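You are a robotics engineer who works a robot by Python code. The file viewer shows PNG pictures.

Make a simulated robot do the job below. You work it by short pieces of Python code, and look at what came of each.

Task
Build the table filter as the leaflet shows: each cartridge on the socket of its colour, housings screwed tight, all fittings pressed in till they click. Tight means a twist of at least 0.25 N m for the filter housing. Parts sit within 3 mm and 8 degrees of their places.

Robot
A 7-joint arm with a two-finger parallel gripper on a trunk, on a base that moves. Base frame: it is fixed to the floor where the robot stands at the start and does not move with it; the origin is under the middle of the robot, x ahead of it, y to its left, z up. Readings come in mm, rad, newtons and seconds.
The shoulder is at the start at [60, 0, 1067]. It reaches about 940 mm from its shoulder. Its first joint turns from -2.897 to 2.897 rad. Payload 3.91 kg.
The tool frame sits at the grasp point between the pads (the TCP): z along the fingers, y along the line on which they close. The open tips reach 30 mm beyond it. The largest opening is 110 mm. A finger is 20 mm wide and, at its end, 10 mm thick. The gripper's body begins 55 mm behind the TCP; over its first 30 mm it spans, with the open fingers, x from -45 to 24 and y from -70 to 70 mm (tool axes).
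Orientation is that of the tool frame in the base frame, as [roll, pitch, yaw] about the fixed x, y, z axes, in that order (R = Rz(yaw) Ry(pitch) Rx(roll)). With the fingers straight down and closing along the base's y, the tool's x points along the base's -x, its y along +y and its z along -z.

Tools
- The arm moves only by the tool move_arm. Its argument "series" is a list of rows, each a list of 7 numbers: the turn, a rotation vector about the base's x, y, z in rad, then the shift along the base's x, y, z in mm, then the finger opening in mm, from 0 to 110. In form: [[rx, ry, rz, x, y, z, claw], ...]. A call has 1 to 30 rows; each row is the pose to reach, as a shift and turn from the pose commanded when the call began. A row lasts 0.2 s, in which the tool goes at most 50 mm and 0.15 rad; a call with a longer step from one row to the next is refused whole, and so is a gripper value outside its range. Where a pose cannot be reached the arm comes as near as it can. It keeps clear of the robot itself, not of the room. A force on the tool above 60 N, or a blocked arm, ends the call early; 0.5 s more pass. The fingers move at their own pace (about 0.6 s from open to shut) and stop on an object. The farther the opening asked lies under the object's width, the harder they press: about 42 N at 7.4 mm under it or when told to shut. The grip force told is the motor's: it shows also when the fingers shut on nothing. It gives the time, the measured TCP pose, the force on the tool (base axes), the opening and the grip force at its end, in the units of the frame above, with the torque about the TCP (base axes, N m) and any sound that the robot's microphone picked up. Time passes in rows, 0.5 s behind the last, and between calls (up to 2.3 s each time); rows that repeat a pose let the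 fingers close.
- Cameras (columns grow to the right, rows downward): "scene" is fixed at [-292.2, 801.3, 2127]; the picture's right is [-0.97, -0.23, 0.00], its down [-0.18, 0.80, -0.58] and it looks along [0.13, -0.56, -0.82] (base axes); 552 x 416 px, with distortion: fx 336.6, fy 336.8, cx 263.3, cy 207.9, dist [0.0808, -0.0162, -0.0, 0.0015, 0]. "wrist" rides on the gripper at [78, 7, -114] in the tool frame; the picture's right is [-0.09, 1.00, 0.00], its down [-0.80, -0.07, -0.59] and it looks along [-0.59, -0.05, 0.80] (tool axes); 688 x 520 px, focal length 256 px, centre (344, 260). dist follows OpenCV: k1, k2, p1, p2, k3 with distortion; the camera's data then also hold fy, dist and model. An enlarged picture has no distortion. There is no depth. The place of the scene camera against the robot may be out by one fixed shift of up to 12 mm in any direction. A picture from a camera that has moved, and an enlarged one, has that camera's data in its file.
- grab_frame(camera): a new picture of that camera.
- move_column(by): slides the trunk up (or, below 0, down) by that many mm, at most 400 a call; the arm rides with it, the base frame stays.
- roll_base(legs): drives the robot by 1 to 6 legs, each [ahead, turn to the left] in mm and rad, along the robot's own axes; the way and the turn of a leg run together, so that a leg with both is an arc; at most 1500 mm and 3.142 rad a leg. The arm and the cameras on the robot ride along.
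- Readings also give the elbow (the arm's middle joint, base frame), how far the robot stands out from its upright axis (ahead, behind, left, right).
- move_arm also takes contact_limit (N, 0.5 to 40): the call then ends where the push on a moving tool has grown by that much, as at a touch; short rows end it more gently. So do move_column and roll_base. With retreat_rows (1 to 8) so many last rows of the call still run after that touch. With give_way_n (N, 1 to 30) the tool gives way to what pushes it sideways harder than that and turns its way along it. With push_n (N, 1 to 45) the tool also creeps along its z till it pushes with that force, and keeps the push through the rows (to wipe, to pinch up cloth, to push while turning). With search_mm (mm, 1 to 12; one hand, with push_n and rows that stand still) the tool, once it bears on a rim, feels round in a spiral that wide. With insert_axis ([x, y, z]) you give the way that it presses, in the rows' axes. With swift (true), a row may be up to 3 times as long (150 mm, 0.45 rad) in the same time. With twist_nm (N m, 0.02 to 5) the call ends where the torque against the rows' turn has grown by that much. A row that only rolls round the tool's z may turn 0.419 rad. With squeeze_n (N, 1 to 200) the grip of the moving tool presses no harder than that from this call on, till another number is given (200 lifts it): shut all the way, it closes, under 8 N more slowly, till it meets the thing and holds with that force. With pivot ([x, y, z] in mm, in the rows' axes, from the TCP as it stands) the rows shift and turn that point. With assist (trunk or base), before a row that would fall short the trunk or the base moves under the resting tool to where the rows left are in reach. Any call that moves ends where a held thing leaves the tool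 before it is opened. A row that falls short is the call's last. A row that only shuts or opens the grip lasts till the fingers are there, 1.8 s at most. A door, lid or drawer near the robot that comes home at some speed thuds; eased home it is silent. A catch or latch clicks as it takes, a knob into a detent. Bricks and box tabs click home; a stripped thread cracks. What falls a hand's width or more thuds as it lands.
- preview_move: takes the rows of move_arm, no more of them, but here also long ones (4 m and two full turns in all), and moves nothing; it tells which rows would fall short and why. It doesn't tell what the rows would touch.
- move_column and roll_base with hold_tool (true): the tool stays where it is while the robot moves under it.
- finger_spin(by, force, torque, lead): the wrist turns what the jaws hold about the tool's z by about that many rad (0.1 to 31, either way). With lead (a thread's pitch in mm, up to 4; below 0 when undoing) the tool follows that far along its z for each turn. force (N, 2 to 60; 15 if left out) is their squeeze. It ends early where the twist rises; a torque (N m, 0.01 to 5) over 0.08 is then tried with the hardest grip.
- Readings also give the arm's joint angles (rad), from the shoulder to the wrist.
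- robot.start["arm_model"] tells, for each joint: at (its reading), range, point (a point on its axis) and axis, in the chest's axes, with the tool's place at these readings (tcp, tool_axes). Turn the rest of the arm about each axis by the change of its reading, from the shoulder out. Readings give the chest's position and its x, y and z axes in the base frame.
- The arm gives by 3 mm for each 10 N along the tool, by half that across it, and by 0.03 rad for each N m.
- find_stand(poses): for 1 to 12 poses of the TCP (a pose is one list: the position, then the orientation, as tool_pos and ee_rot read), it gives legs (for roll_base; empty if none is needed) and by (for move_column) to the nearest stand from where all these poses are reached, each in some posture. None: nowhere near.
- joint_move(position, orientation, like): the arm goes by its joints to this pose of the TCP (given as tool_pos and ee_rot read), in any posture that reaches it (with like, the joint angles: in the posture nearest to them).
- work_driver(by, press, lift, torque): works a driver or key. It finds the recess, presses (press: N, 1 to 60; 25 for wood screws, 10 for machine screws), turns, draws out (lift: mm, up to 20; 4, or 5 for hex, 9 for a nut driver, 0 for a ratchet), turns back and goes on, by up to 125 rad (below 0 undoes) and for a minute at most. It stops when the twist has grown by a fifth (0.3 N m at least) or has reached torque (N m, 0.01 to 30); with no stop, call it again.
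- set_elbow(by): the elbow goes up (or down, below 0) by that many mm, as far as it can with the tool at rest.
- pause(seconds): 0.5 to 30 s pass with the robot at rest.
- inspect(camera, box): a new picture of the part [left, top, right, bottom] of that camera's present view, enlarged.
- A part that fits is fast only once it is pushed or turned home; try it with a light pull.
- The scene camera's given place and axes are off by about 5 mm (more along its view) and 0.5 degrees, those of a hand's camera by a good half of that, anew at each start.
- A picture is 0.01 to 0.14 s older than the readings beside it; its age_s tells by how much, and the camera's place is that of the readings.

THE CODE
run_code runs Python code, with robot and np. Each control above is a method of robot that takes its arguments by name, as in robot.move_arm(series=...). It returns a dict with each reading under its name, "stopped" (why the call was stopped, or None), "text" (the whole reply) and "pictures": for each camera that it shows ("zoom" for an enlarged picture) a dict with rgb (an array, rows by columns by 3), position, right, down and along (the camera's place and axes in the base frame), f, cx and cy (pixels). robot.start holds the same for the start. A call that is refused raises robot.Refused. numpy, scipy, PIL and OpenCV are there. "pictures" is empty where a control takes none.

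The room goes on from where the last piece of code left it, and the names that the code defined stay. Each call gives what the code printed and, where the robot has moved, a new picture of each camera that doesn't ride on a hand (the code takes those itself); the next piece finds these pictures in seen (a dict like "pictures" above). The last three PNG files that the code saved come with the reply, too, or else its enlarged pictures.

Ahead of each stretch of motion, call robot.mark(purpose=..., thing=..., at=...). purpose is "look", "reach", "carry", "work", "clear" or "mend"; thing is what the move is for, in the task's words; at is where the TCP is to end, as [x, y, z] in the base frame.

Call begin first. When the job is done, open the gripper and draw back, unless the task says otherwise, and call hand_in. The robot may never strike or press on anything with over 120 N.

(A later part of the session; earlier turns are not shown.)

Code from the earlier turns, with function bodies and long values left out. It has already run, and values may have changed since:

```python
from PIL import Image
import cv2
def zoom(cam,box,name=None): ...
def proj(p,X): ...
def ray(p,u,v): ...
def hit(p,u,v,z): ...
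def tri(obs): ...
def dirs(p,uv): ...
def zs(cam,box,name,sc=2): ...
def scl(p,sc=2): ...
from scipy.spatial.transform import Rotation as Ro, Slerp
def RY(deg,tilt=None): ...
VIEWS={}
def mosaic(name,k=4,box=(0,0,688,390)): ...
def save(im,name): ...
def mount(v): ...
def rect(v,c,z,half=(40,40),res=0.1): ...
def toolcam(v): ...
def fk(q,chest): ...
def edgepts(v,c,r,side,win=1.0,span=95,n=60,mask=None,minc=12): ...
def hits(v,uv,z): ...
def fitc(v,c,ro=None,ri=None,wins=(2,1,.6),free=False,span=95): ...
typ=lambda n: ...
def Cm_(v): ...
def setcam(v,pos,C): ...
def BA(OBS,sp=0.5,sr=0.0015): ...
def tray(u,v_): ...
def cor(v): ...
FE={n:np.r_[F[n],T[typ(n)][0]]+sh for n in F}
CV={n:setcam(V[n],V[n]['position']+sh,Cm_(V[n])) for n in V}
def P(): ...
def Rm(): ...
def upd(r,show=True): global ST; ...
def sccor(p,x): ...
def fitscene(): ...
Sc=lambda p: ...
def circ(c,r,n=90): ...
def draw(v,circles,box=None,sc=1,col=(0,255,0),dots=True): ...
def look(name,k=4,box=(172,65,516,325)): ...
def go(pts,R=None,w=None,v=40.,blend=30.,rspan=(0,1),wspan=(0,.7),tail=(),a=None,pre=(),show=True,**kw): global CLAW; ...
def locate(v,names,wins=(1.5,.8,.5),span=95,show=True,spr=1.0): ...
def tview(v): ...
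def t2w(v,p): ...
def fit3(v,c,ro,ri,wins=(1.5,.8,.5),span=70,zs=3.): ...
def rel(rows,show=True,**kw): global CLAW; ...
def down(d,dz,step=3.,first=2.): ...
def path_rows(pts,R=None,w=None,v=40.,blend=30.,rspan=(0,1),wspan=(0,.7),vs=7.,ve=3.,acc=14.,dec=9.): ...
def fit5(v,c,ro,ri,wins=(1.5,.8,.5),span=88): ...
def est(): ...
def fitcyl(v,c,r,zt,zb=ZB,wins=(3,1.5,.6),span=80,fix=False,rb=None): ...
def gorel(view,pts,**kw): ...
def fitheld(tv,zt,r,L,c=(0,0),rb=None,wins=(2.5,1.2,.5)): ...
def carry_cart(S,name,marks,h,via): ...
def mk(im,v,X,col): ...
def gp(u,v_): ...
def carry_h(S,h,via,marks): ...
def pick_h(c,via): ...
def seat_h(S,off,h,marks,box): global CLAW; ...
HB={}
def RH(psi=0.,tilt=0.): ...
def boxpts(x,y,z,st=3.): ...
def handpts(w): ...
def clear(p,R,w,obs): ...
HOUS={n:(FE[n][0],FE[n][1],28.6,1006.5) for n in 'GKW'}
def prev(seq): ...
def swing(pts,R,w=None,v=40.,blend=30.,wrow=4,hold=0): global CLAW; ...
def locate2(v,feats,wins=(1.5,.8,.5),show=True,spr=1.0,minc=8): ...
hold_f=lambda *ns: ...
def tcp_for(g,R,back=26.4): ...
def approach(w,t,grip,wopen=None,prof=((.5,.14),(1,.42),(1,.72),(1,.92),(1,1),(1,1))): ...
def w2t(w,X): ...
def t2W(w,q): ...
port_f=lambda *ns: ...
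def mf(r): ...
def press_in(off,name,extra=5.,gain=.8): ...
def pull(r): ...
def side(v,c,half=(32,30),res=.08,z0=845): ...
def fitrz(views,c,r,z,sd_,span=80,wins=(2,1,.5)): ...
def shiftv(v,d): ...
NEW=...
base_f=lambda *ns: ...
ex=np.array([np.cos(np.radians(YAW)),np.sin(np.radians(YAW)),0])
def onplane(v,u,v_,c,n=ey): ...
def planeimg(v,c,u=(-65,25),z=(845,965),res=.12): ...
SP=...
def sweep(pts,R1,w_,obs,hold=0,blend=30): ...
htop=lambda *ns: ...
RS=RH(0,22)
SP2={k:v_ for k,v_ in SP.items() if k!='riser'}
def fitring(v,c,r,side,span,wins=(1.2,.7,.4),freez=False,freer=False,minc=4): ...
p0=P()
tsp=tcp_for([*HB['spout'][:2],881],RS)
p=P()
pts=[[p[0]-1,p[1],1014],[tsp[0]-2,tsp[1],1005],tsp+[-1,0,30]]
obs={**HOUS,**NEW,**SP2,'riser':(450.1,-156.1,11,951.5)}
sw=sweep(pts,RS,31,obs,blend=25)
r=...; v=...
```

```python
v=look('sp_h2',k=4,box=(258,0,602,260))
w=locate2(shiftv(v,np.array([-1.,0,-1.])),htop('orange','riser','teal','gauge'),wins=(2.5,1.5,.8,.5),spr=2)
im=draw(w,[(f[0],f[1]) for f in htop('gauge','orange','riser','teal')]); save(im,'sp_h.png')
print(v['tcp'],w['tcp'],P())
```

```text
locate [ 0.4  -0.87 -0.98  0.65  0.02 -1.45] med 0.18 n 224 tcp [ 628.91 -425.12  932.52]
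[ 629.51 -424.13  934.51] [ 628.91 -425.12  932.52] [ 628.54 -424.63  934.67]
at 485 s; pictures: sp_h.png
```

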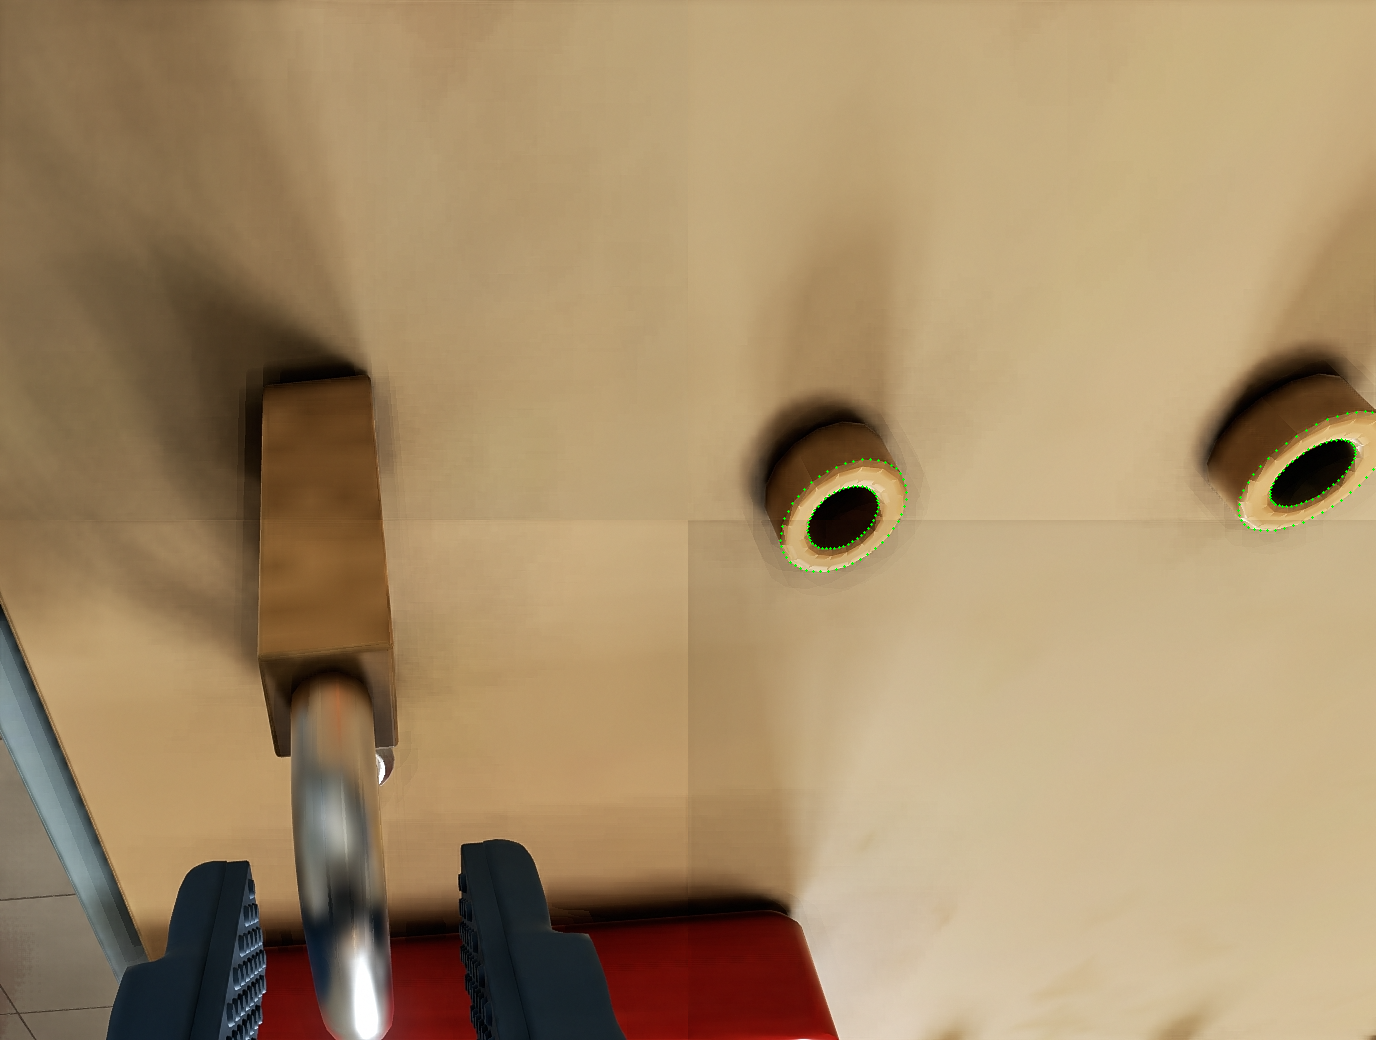

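```python
def same(v,w):
    q=setcam(v,w['position'],Cm_(w)); q['tcp']=w['tcp']; q['Rt']=w['Rt']; return q
wh=same(CV['sp_h'],w); wsp=w
wg=locate2(CV['ri_g'],htop('gauge','orange','red','teal'),show=False)
def spaxis(c,yaw=0.,L=45.,zt=933.5,zo=908,zs=858.9,n=24):
    e=-Ro.from_euler('z',yaw,degrees=True).apply(ex); R_=L/2; zc=zt-R_; dz=zs-858.9
    A=[np.r_[c[:2],z] for z in np.linspace(871,zc,8)]
    A+=[np.r_[c[:2],zc]+e*R_*(1-np.cos(a))+np.array([0,0,R_*np.sin(a)]) for a in np.linspace(0,np.pi,n)[1:]]
    A+=[np.r_[c[:2],zo]+e*L]
    return np.array(A)+[0,0,dz]
def silh(v,A,r=5):
    T=np.gradient(A,axis=0); D=A-v['position']; N=np.cross(T,D); N/=np.linalg.norm(N,axis=1)[:,None]
    return np.r_[A+r*N,A-r*N]
def drawp(v,X,box,sc,C=(),gam=1):
    g=dict(v); g['rgb']=(255*(v['rgb']/255.)**gam).astype(np.uint8)
    im=draw(g,C,box=box,sc=sc,col=(255,0,255))
    for u in (proj(v,X)-np.array(box[:2]))*sc: cv2.circle(im,(int(u[0]),int(u[1])),2,(0,255,0),-1)
    return im
c=HB['spout']*[1,1,0]; A=spaxis(c)
C=[(c+[0,0,847.6],9.1),(c+[0,0,859.5],8),(c+[0,0,870.5],8),(c-45*ex+[0,0,908],5)]
i1=drawp(wh,silh(wh,A),(560,350,860,820),2,C); i2=drawp(wg,silh(wg,A),(20,530,400,1000),2,C)
save(np.hstack([i1,i2]),'sp_z.png')
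```

```text
at 485 s; pictures: sp_z.png
```

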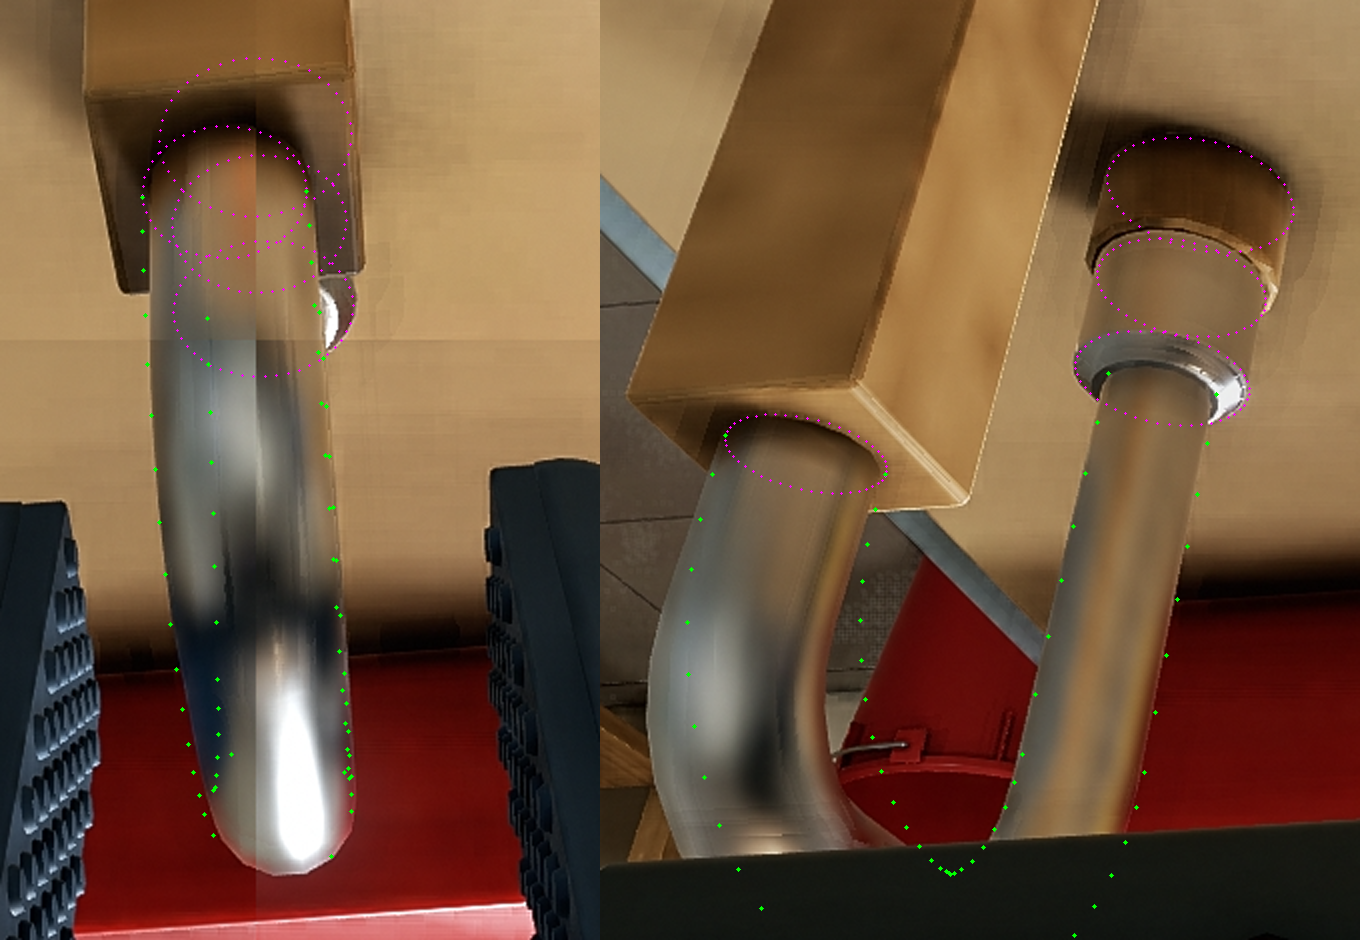

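```python
r=approach(w,tsp+[0,.3,0],40)
v=look('sp_g',k=4,box=(258,0,602,390))
w=locate2(shiftv(v,np.array([-.8,-.8,-1.5])),htop('riser','teal'),wins=(2,1.2,.8,.5),spr=1.5)
c=HB['spout']*[1,1,0]; A=spaxis(c)
C=[(c+[0,0,847.6],9.1),(c+[0,0,859.5],8),(c+[0,0,870.5],8),(c-45*ex+[0,0,908],5)]
save(drawp(w,silh(w,A),(0,300,1376,1560),1,C+[(f[0],f[1]) for f in htop('riser','teal')]),'sp_g.png')
```

```text
shift [  2.67  -0.26 -27.31]
t 486.3 P [ 631.87 -425.58  906.26] rot° [  0.81 -21.96   3.37] F [-0.3, 0.0, -0.3] M [-0.02, -0.04, -0.02] w 8.8 g 42.1 stop None ['mean force: [-0.05, -0.27, -0.08]']
locate [ 0.42  0.4   0.33  0.06 -0.04 -0.09] med 0.1 n 129 tcp [ 632.06 -426.08  905.18]
at 486 s; pictures: scene, sp_g.png
```

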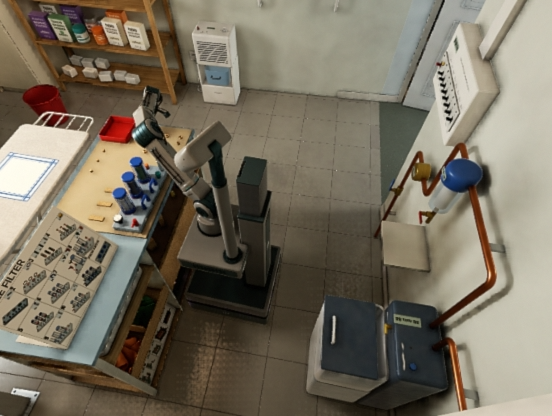

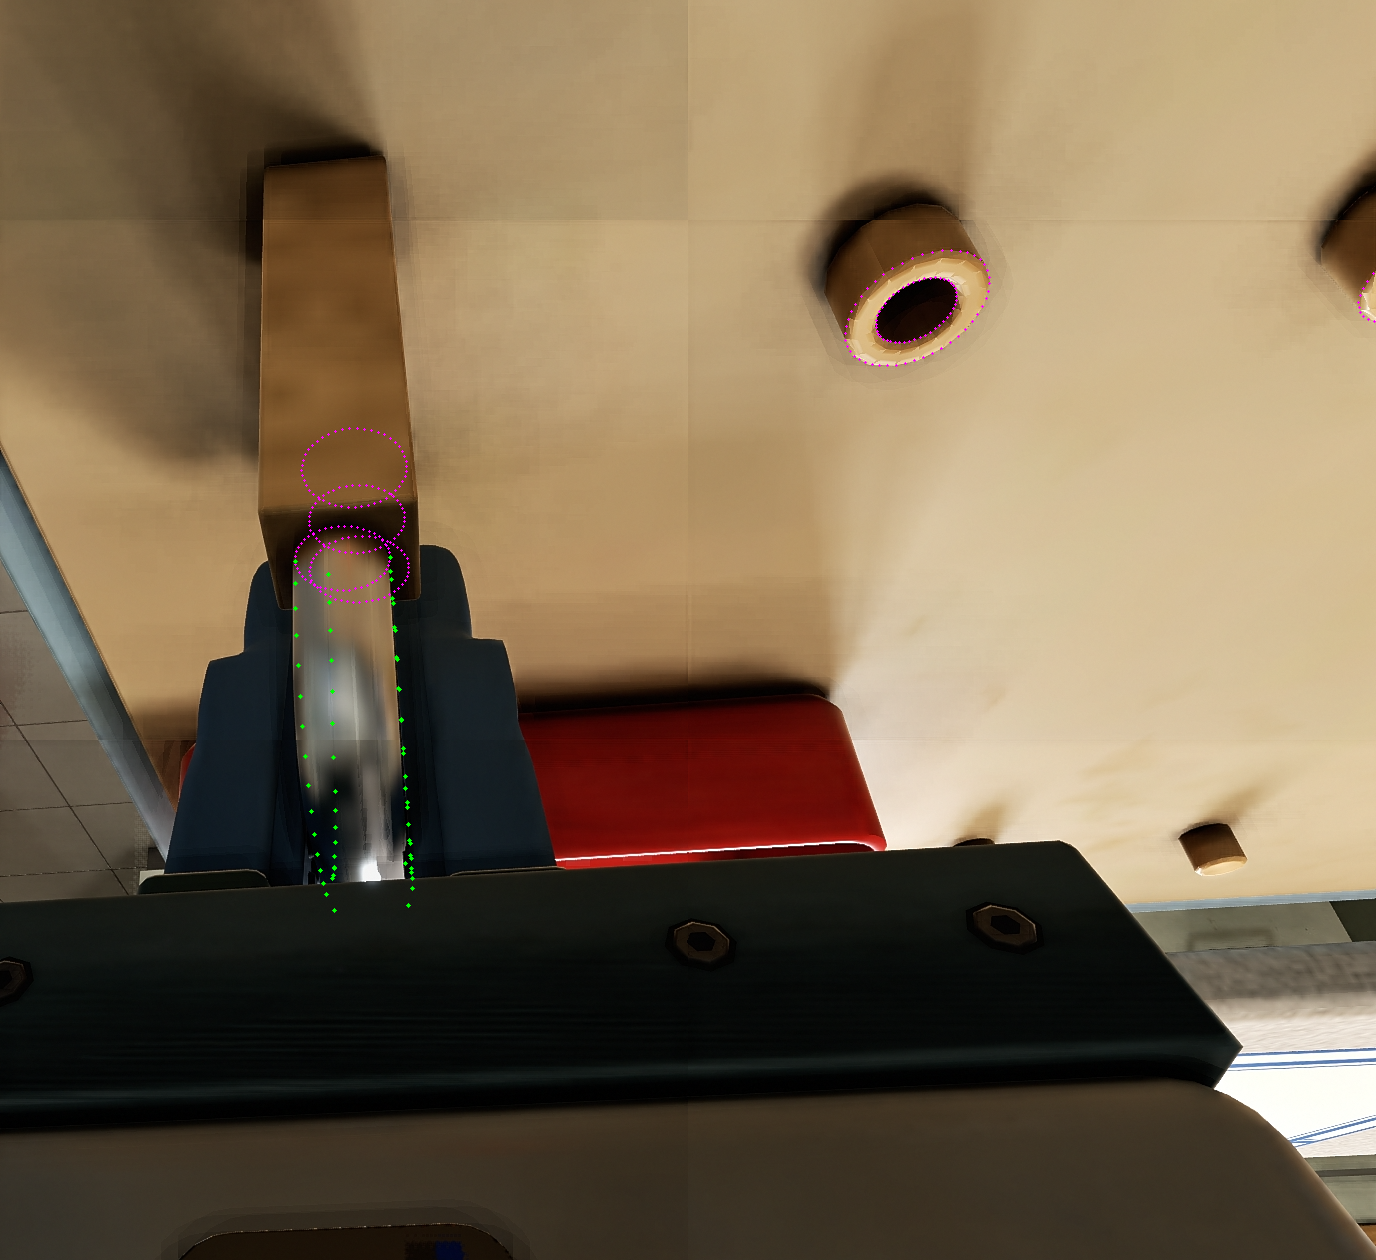

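```python
HELD=w2t(w,[642.1,-425.3,858.9]); OUT=w2t(w,np.r_[642.1,-425.05,908]-45*ex); print(HELD,OUT)
RT=np.array([450.08,-156.05,951.3])
tgt=RT-RS.apply(HELD); print(tgt)
p=P()
pts=[[p[0],p[1],1005],[470,-235,1050],tgt+[0,0,50],tgt+[0,0,17]]
obs={**HOUS,**NEW,'riser':(450.1,-156.1,11,951.5)}
print(sweep(pts,RS,10,obs,blend=25), clear(tgt,RS,30,obs))
print(prev([(np.array(q),RS) for q in pts]+[(tgt,RS)]))
z=zoom('scene',[0,270,110,365],'leaf.png')
print([k for k in VIEWS.keys()][:30])
```

```text
[ 7.97  0.04 46.68] [ 31.33   0.39 -15.68]
[ 440.01 -156.7   997.57]
((30.2, 'riser'), 25) {'body': (66.7, 'G'), 'back': (76.6, 'G'), 'cam': (153.1, 'riser'), 'wrist': (112.9, 'G'), 'fing': (14.4, 'riser')}
every row is in reach
['v0', 'v1', 'v2', 'r3h', 'r3g', 'g_h', 'g_d', 'g_d2', 'r2g', 'k_h', 'k_d', 'r1g', 'w_h', 'w_d', 'v3', 'cg_h', 'cg_g', 'cg_p', 'cg_d', 'cg_pull', 'cw_g', 'cp', 'cw_d', 'ck_g', 'ck_d', 'cap_g', 'cap_h', 'cap_p', 'cap_d', 'cap_press']
at 486 s; pictures: scene, leaf.png
```

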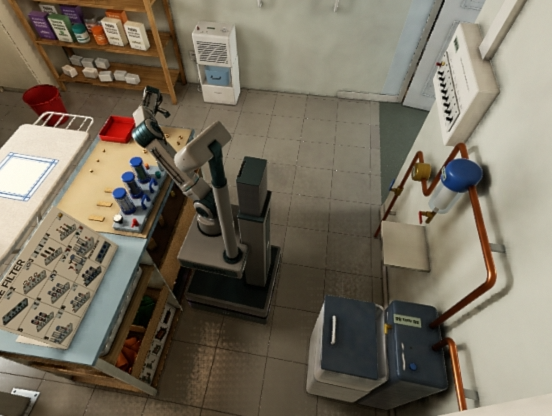

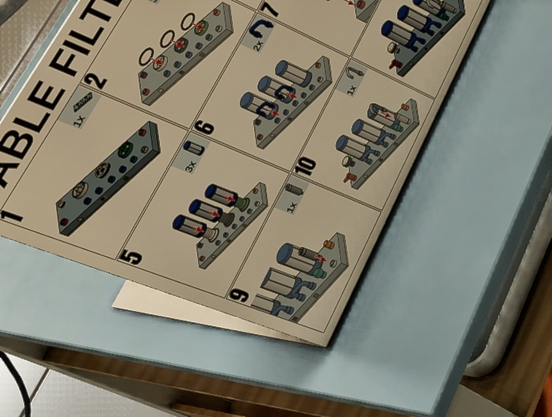

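```python
ims=[]
for b in ([62,275,92,315],[72,252,102,292]):
    cx_,cy_=(b[0]+b[2])/2,(b[1]+b[3])/2
    z=zoom('scene',[cx_-27,cy_-21,cx_+27,cy_+21])
    im=Image.fromarray(z['rgb']).resize((1104,832),Image.LANCZOS).rotate(-62,Image.BICUBIC,expand=False)
    ims.append(np.array(im)[:,150:950])
save(np.hstack(ims),'leaf.png')
z=zoom('scene',[0,205,140,355],'leaf2.png')
```

```text
at 486 s; pictures: leaf.png, leaf2.png
```

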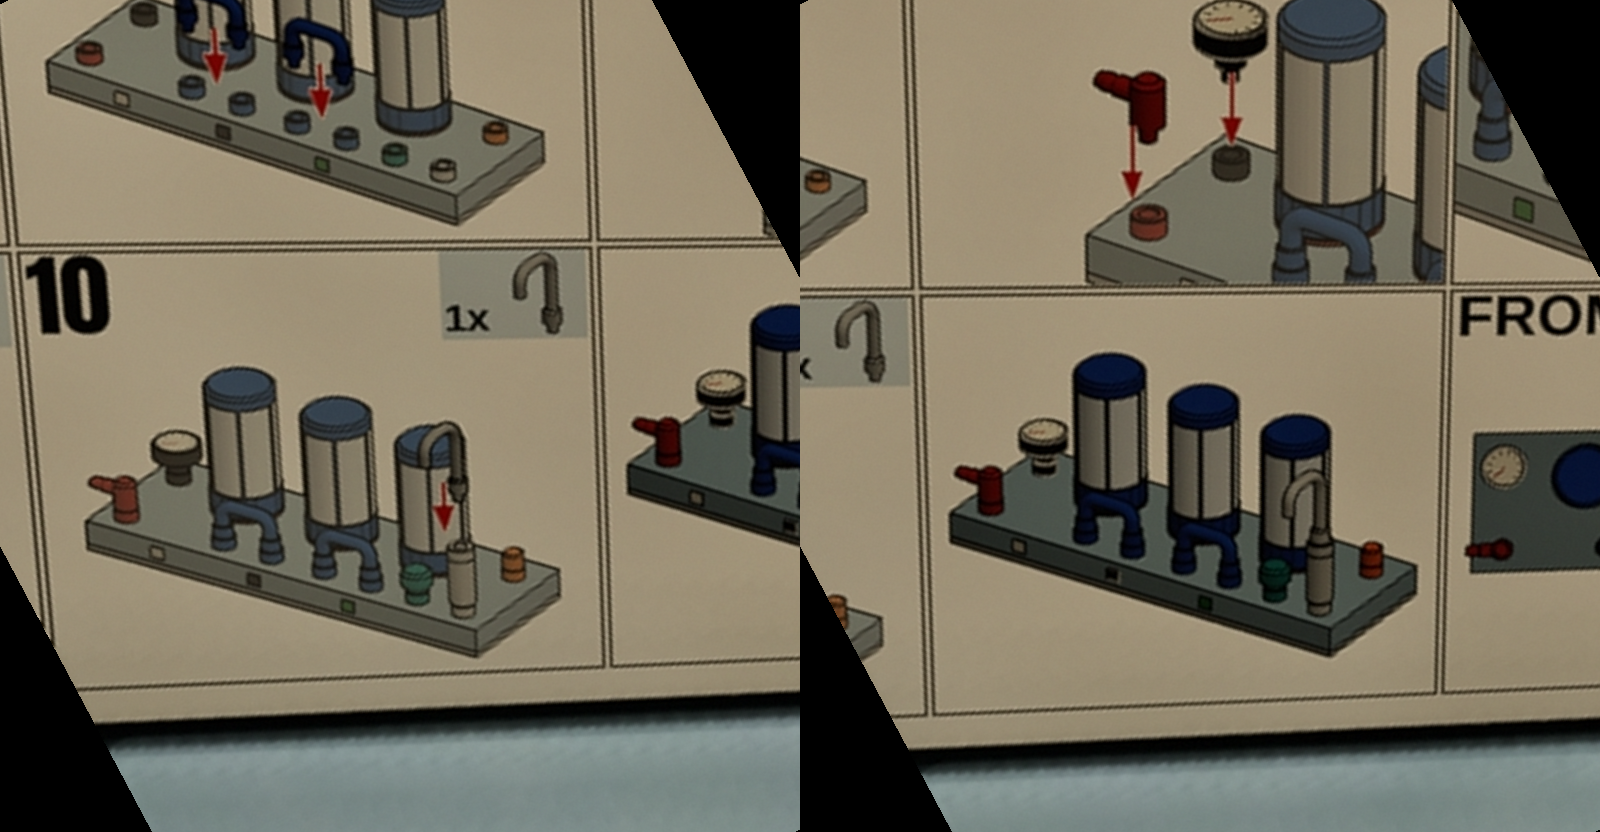

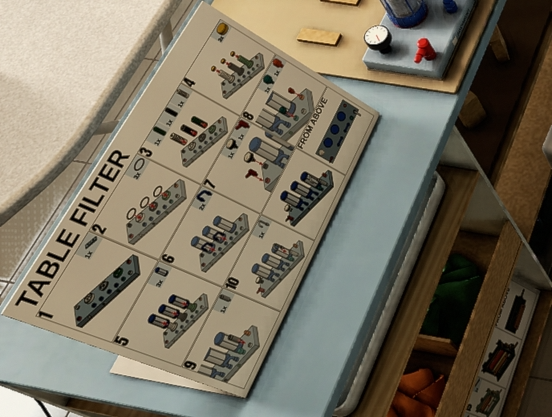

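```python
z=zoom('scene',[95,232,141,267])
im=Image.fromarray(z['rgb']).resize((1104,832),Image.LANCZOS).rotate(-62,Image.BICUBIC,expand=True)
save(np.array(im),'leaf.png')
```

```text
at 486 s; pictures: leaf.png
```

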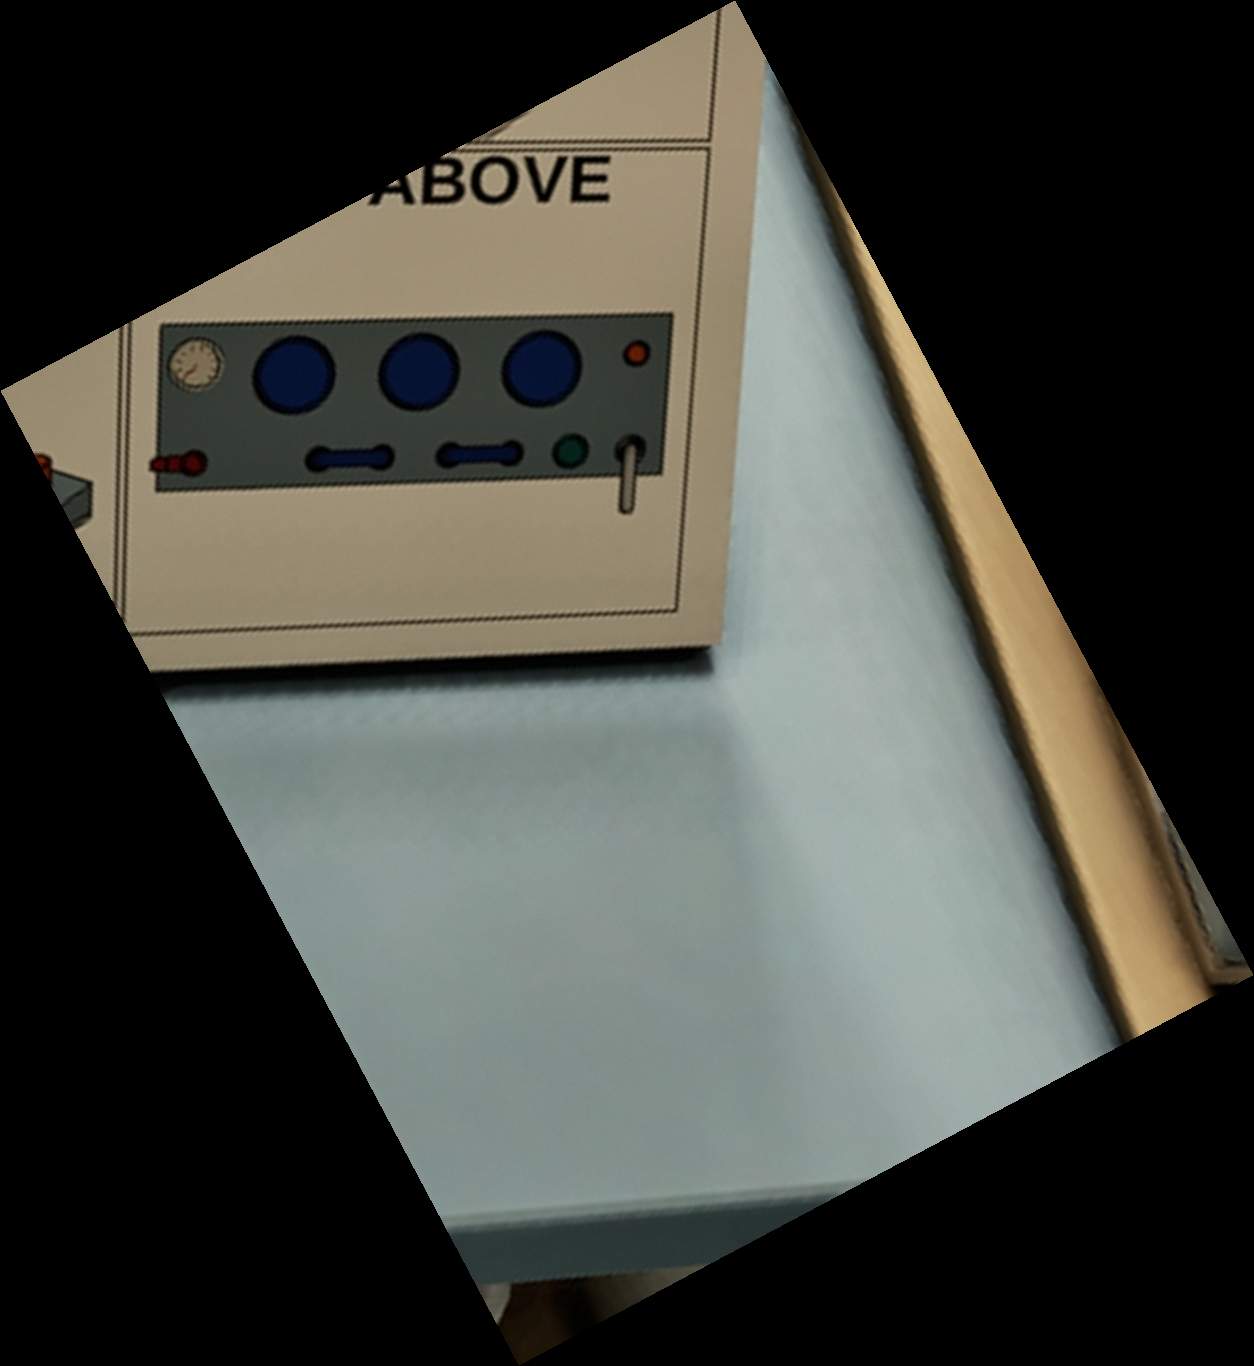

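```python
robot.mark(purpose='carry',thing='spout',at=list(tgt))
r=go(pts,R=RS,v=40,blend=25)
v=look('sp_p')
ft=[(RT,10.33,'near',100),(RT,5.83,'near',100),(RT-[0,0,.7],11,'near',80)]
w=locate2(v,base_f('grey','teal')+ft,wins=(2,1,.5),spr=1.5)
S=t2W(w,HELD); print('seat pt',S,'off',S-RT)
im=draw(w,[(f[0],f[1]) for f in base_f('grey','teal')+ft])
w_=dict(w); w_['rgb']=np.ascontiguousarray(im)
im=draw(w_,[(S,8),(S-[0,0,10],4.5),(t2W(w,OUT),5)],col=(255,0,255))
save(im,'sp_p.png')
```

```text
t 490.1 P [ 439.33 -156.32 1012.95] rot° [  0.89 -21.9    3.2 ] F [0.1, -0.4, -0.1] M [-0.01, 0.01, 0.0] w 8.8 g 42.0 stop None []
locate [-0.32  0.83 -1.84  0.46 -0.74  0.22] med 0.18 n 276 tcp [ 439.68 -155.78 1011.9 ]
seat pt [ 449.76 -154.95  965.64] off [-0.32  1.1  14.34]
at 490 s; pictures: scene, sp_p.png
```

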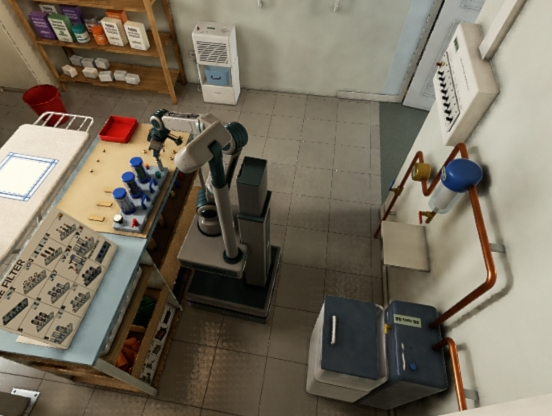

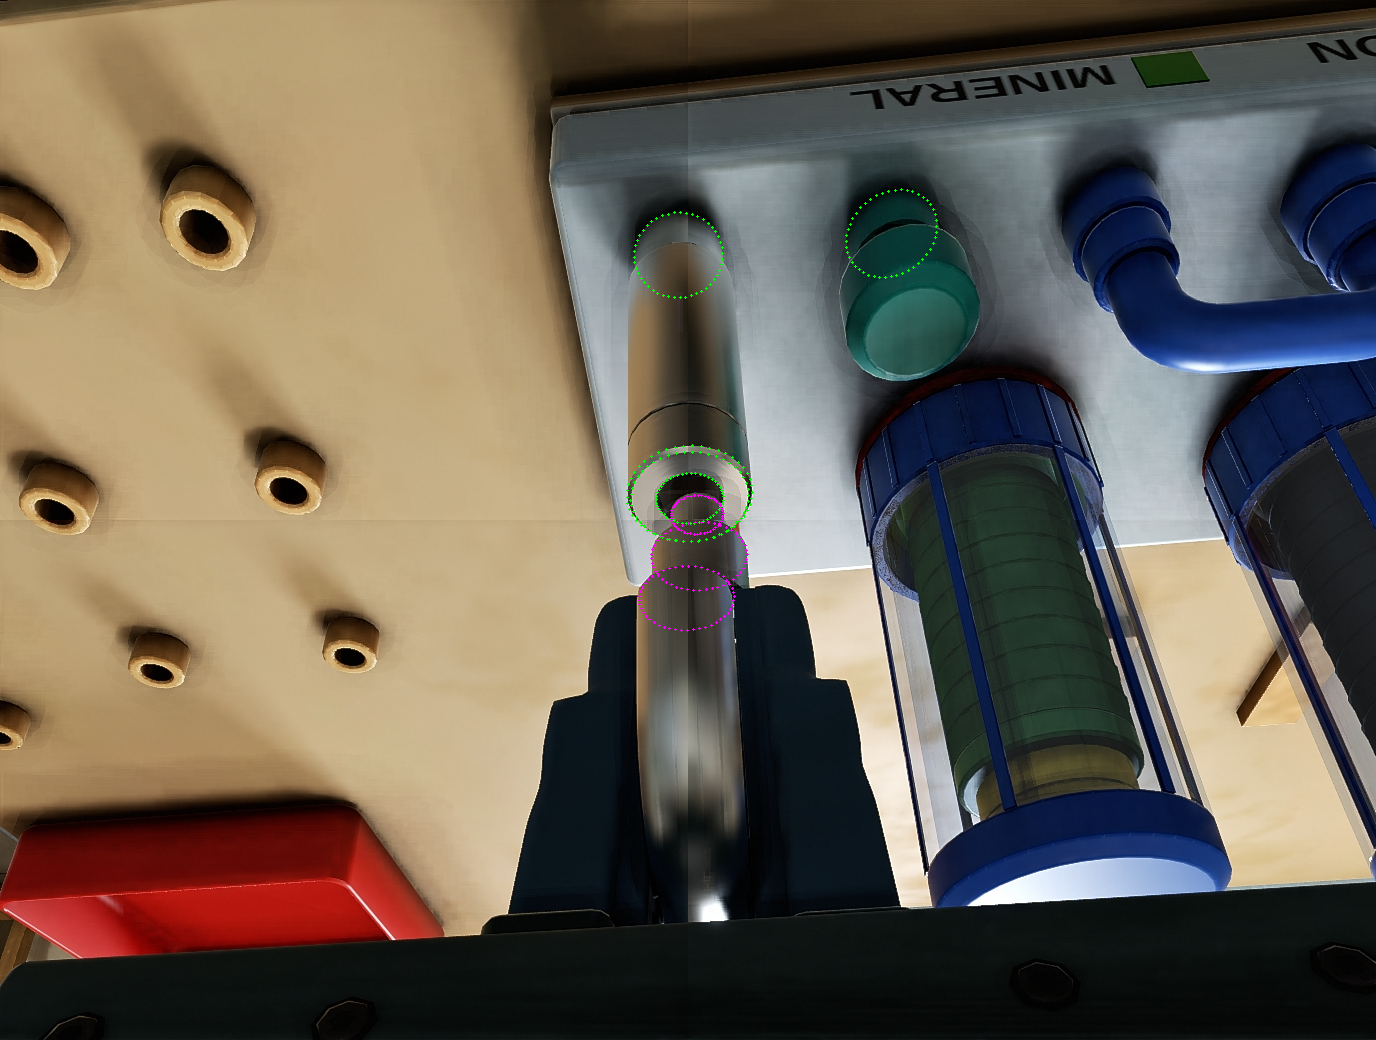

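```python
print('top',fitring(w,RT,10.33,'near',110,wins=(.6,.4,.3)))
print('topi',fitring(w,RT,5.83,'near',100,wins=(.6,.4,.3)))
print('stem',fitring(w,S-[0,0,10],4.5,'near',80,wins=(.8,.5,.4)))
print('collar',fitring(w,S,8,'near',80,wins=(.8,.5,.4)))
b=(605,420,785,600)
g=dict(w); g['rgb']=(255*(w['rgb']/255.)**.6).astype(np.uint8)
im0=draw(g,[],box=b,sc=4)
im1=draw(g,[(RT,10.33),(RT,5.83),(S,8),(S-[0,0,10],4.5)],box=b,sc=4)
save(np.hstack([im0,im1]),'sp_z.png')
print(Ro.from_matrix(w['Rt']).as_euler('xyz',degrees=True), (t2W(w,OUT)-S), -45*ex)
```

```text
top (array([ 450.12, -156.06,  951.3 ]), 10.33, np.float64(0.0534857472550776), 55)
topi (array([ 450.08, -156.03,  951.3 ]), 5.83, np.float64(0.020574797886036222), 60)
stem (array([ 449.16, -154.94,  955.64]), 4.5, np.float64(0.0380114659941988), 58)
collar (array([ 449.  , -154.97,  965.64]), 8, np.float64(0.043960980626016166), 55)
[ 179.72   22.02 -176.78] [-44.96  -2.48  49.06] [-44.92  -2.72  -0.  ]
at 490 s; pictures: sp_z.png
```

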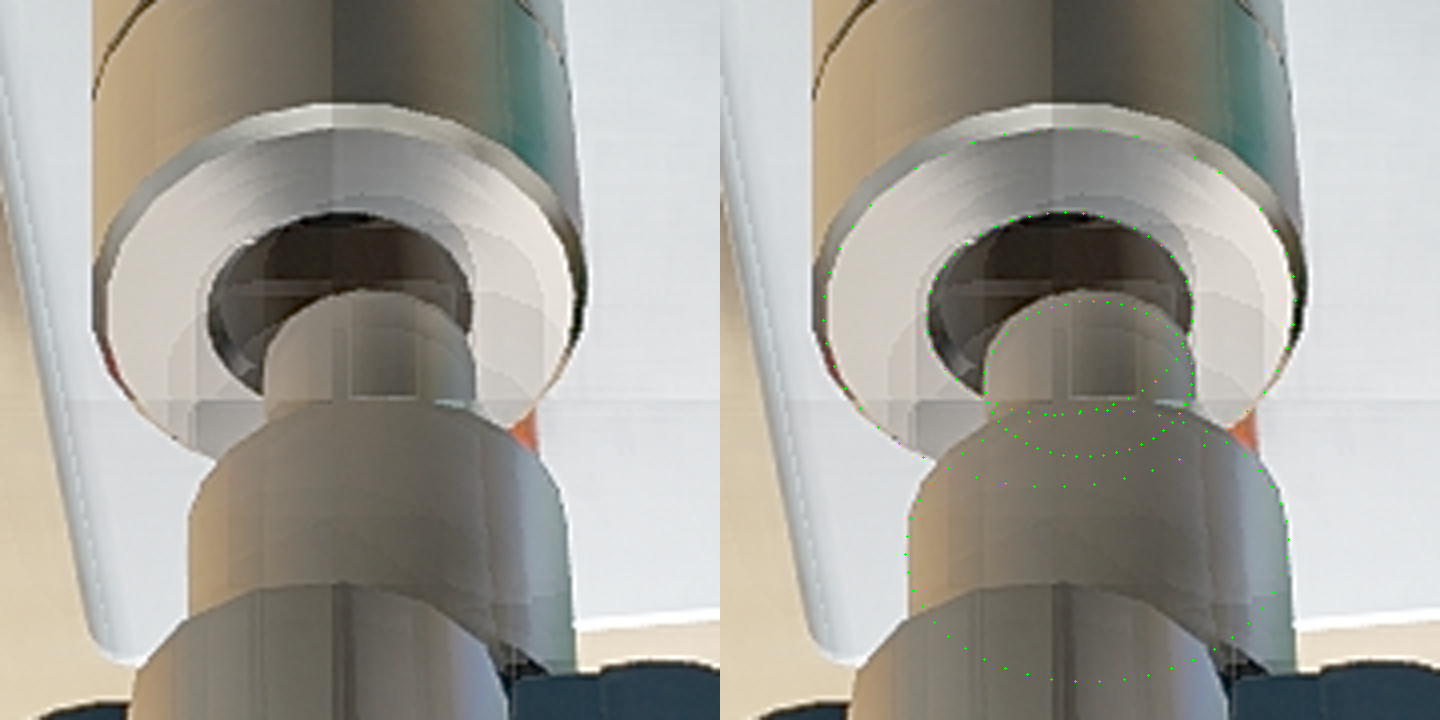

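```python
robot.mark(purpose='work',thing='spout',at=list(P()+[.6,-1.1,-14.2]))
p0=P()
r=rel(down([.15,-.6],8,2.5,first=1.2),contact_limit=6)
print(P()-p0)
if not r['stopped']:
    off=np.array([0,0,14.2+(P()-p0)[2]])
    ok=press_in(off,'spout')
    print(P()-p0)
v=look('sp_s'); save(v['rgb'],'sp_s.png')
```

```text
t 491.4 P [ 440.01 -156.67 1005.65] rot° [  0.75 -21.82   3.29] F [-0.7, 0.5, -0.2] M [0.02, -0.04, -0.01] w 8.8 g 42.3 stop None []
[ 0.67 -0.34 -7.3 ]
t 492.7 P [ 440.54 -156.87  998.3 ] rot° [  0.66 -22.03   3.31] F [2.1, 1.2, 14.5] M [-0.01, 0.16, 0.02] w 8.8 g 42.3 stop None ['heard: snap']
SNAP
t 493.8 P [ 440.74 -156.77  998.28] rot° [  0.61 -21.95   3.28] F [4.0, -0.8, -1.9] M [-0.06, -0.07, -0.01] w 8.8 g 42.2 stop None ['mean force: [3.5, -0.96, -2.18]']
pull [ 3.5  -0.96 -2.18] moved [ 0.2   0.1  -0.03]
[  1.4   -0.45 -14.67]
at 494 s; pictures: scene, sp_s.png
```

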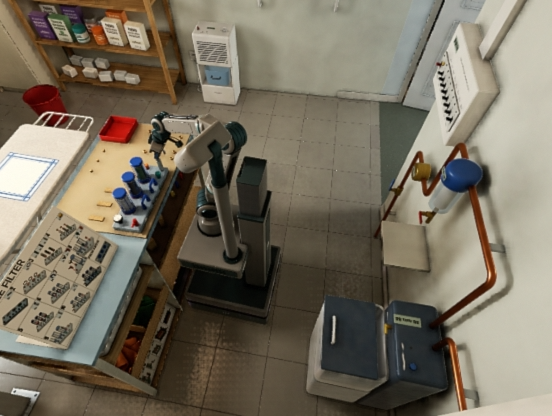

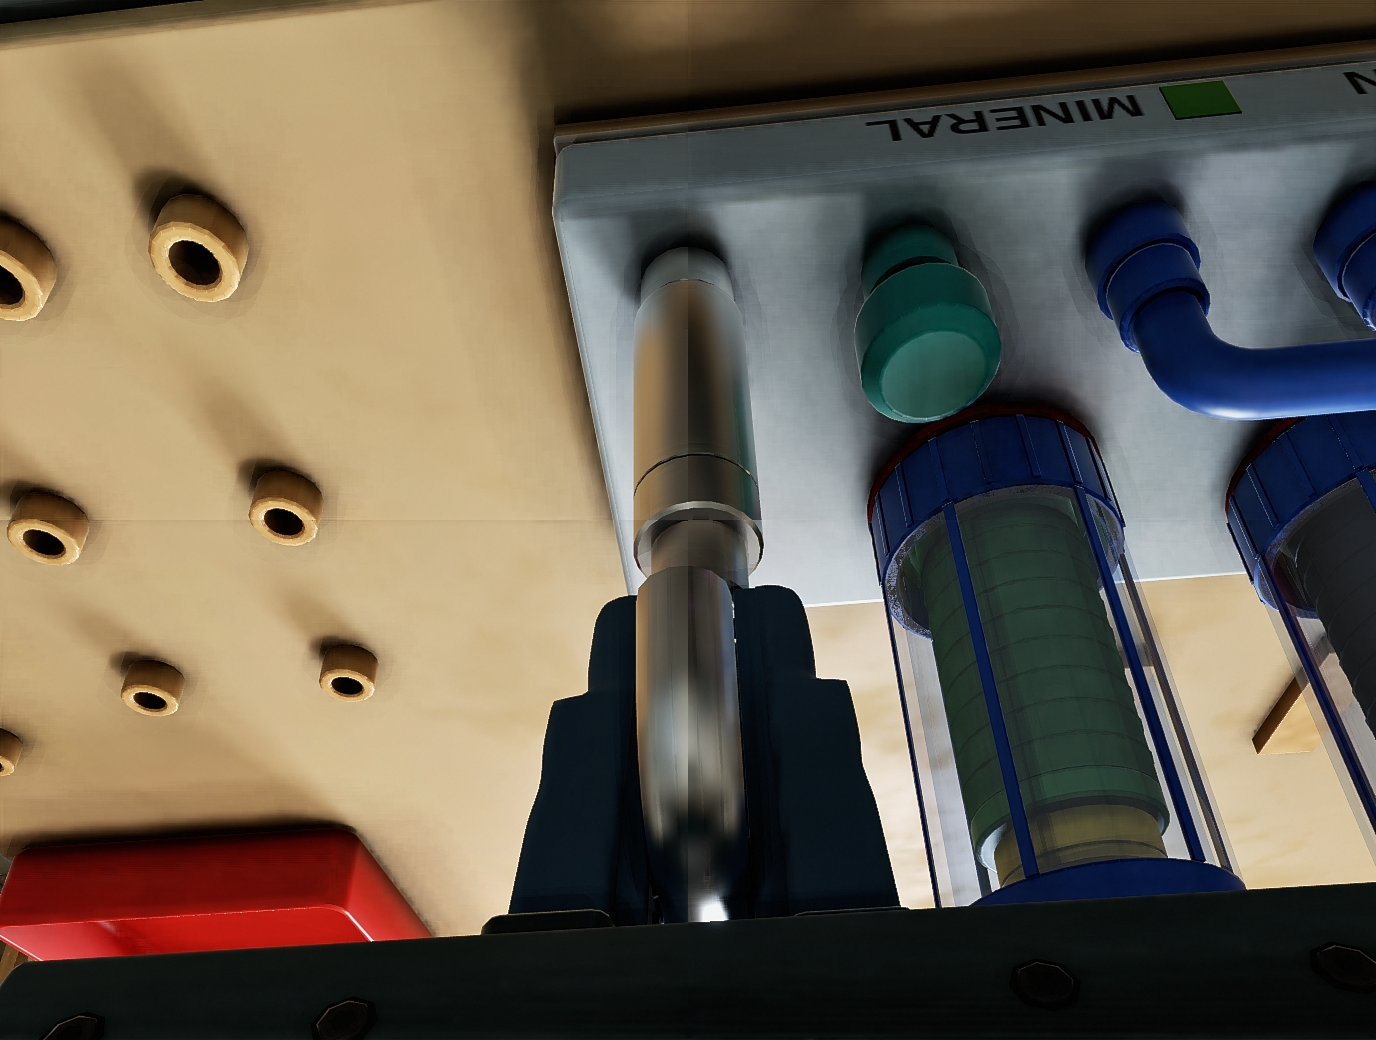

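```python
p=P(); end=np.array([p[0]-5,p[1],1135.])
print(prev([(np.array([p[0]-2,p[1],1070]),RS),(end,RS)]))
robot.mark(purpose='clear',thing='spout',at=list(end))
rel([[.6,0,-.6,40]])
r=go([end],R=RS,v=35)
v=look('fin',k=2,box=(0,0,688,390)); save(v['rgb'],'fin.png')
z=zoom('scene',[95,135,205,240],'fin_s.png')
```

```text
every row is in reach
t 494.8 P [ 440.19 -157.42  999.7 ] rot° [  0.58 -21.91   3.3 ] F [0.4, -0.3, 0.3] M [0.0, 0.0, -0.01] w 40.2 g 0.1 stop None []
t 497.0 P [ 435.03 -156.59 1134.27] rot° [  0.59 -21.91   3.34] F [0.5, 0.1, 0.4] M [-0.04, 0.0, -0.01] w 40.2 g 0.0 stop None []
at 497 s; pictures: scene, fin.png, fin_s.png
```

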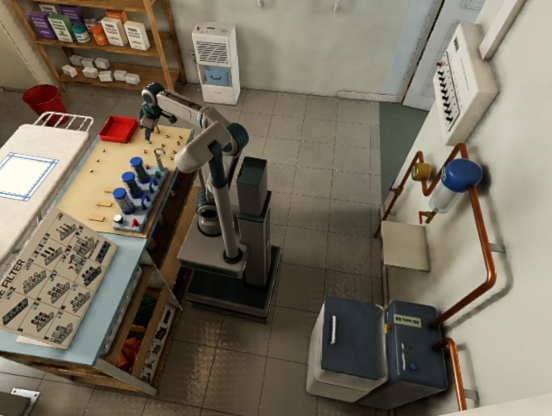

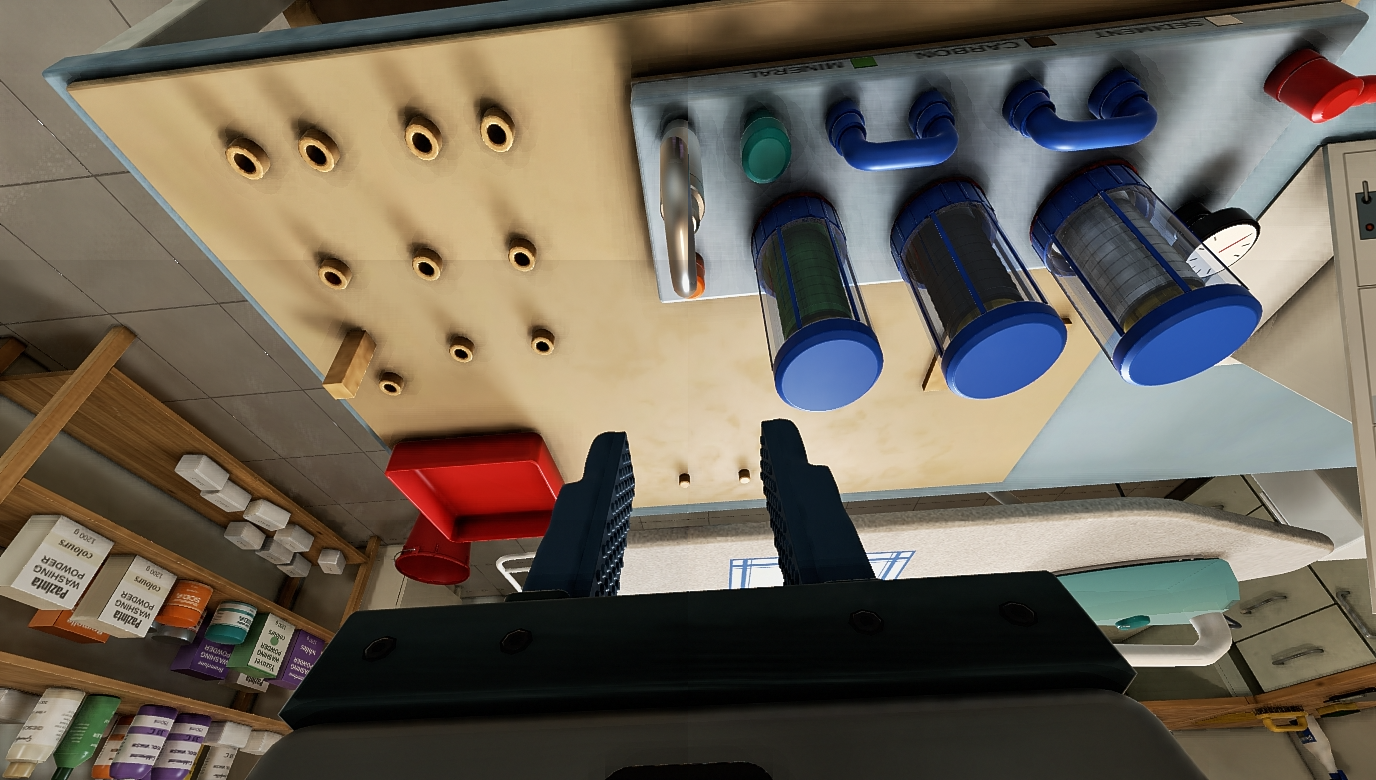

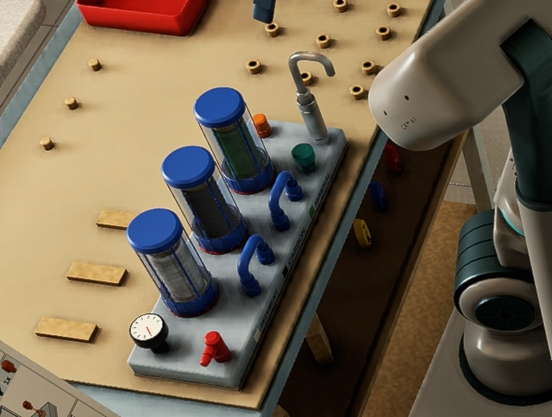

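```python
v=look('fin2',k=4,box=(300,0,688,220))
ft=base_f('teal','b4','b3','b2')+[(FE[n]*[1,1,0]+[0,0,1006.5-2.],28.6,'far',80) for n in ()]+htop('A1')
w=locate2(shiftv(v,np.array([-.3,.6,-1.5])),base_f('teal','b4','b3','b2','b1'),wins=(2,1,.6),spr=1.5)
C=[(FE[n]*[1,1,0]+[0,0,878.5],9.4) for n in ('teal','b4','b3','b2','b1','red','grey')]+[(FE[n]*[1,1,0]+[0,0,1005.],28.6) for n in 'GKW']
A=spaxis(RT,zs=951.3)
save(drawp(w,silh(w,A),(0,0,1552,880),1,C),'fin.png')
ims=[]
for b in ([105,185,160,235],[120,160,175,205],[130,140,185,182]):
    ims.append(zoom('scene',b)['rgb'])
save(np.hstack(ims),'fin_s.png')
```

```text
locate [ 0.31  0.53  1.8   0.5  -0.2   0.1 ] med 0.17 n 193 tcp [ 435.32 -155.67 1134.17]
at 497 s; pictures: fin.png, fin_s.png
```

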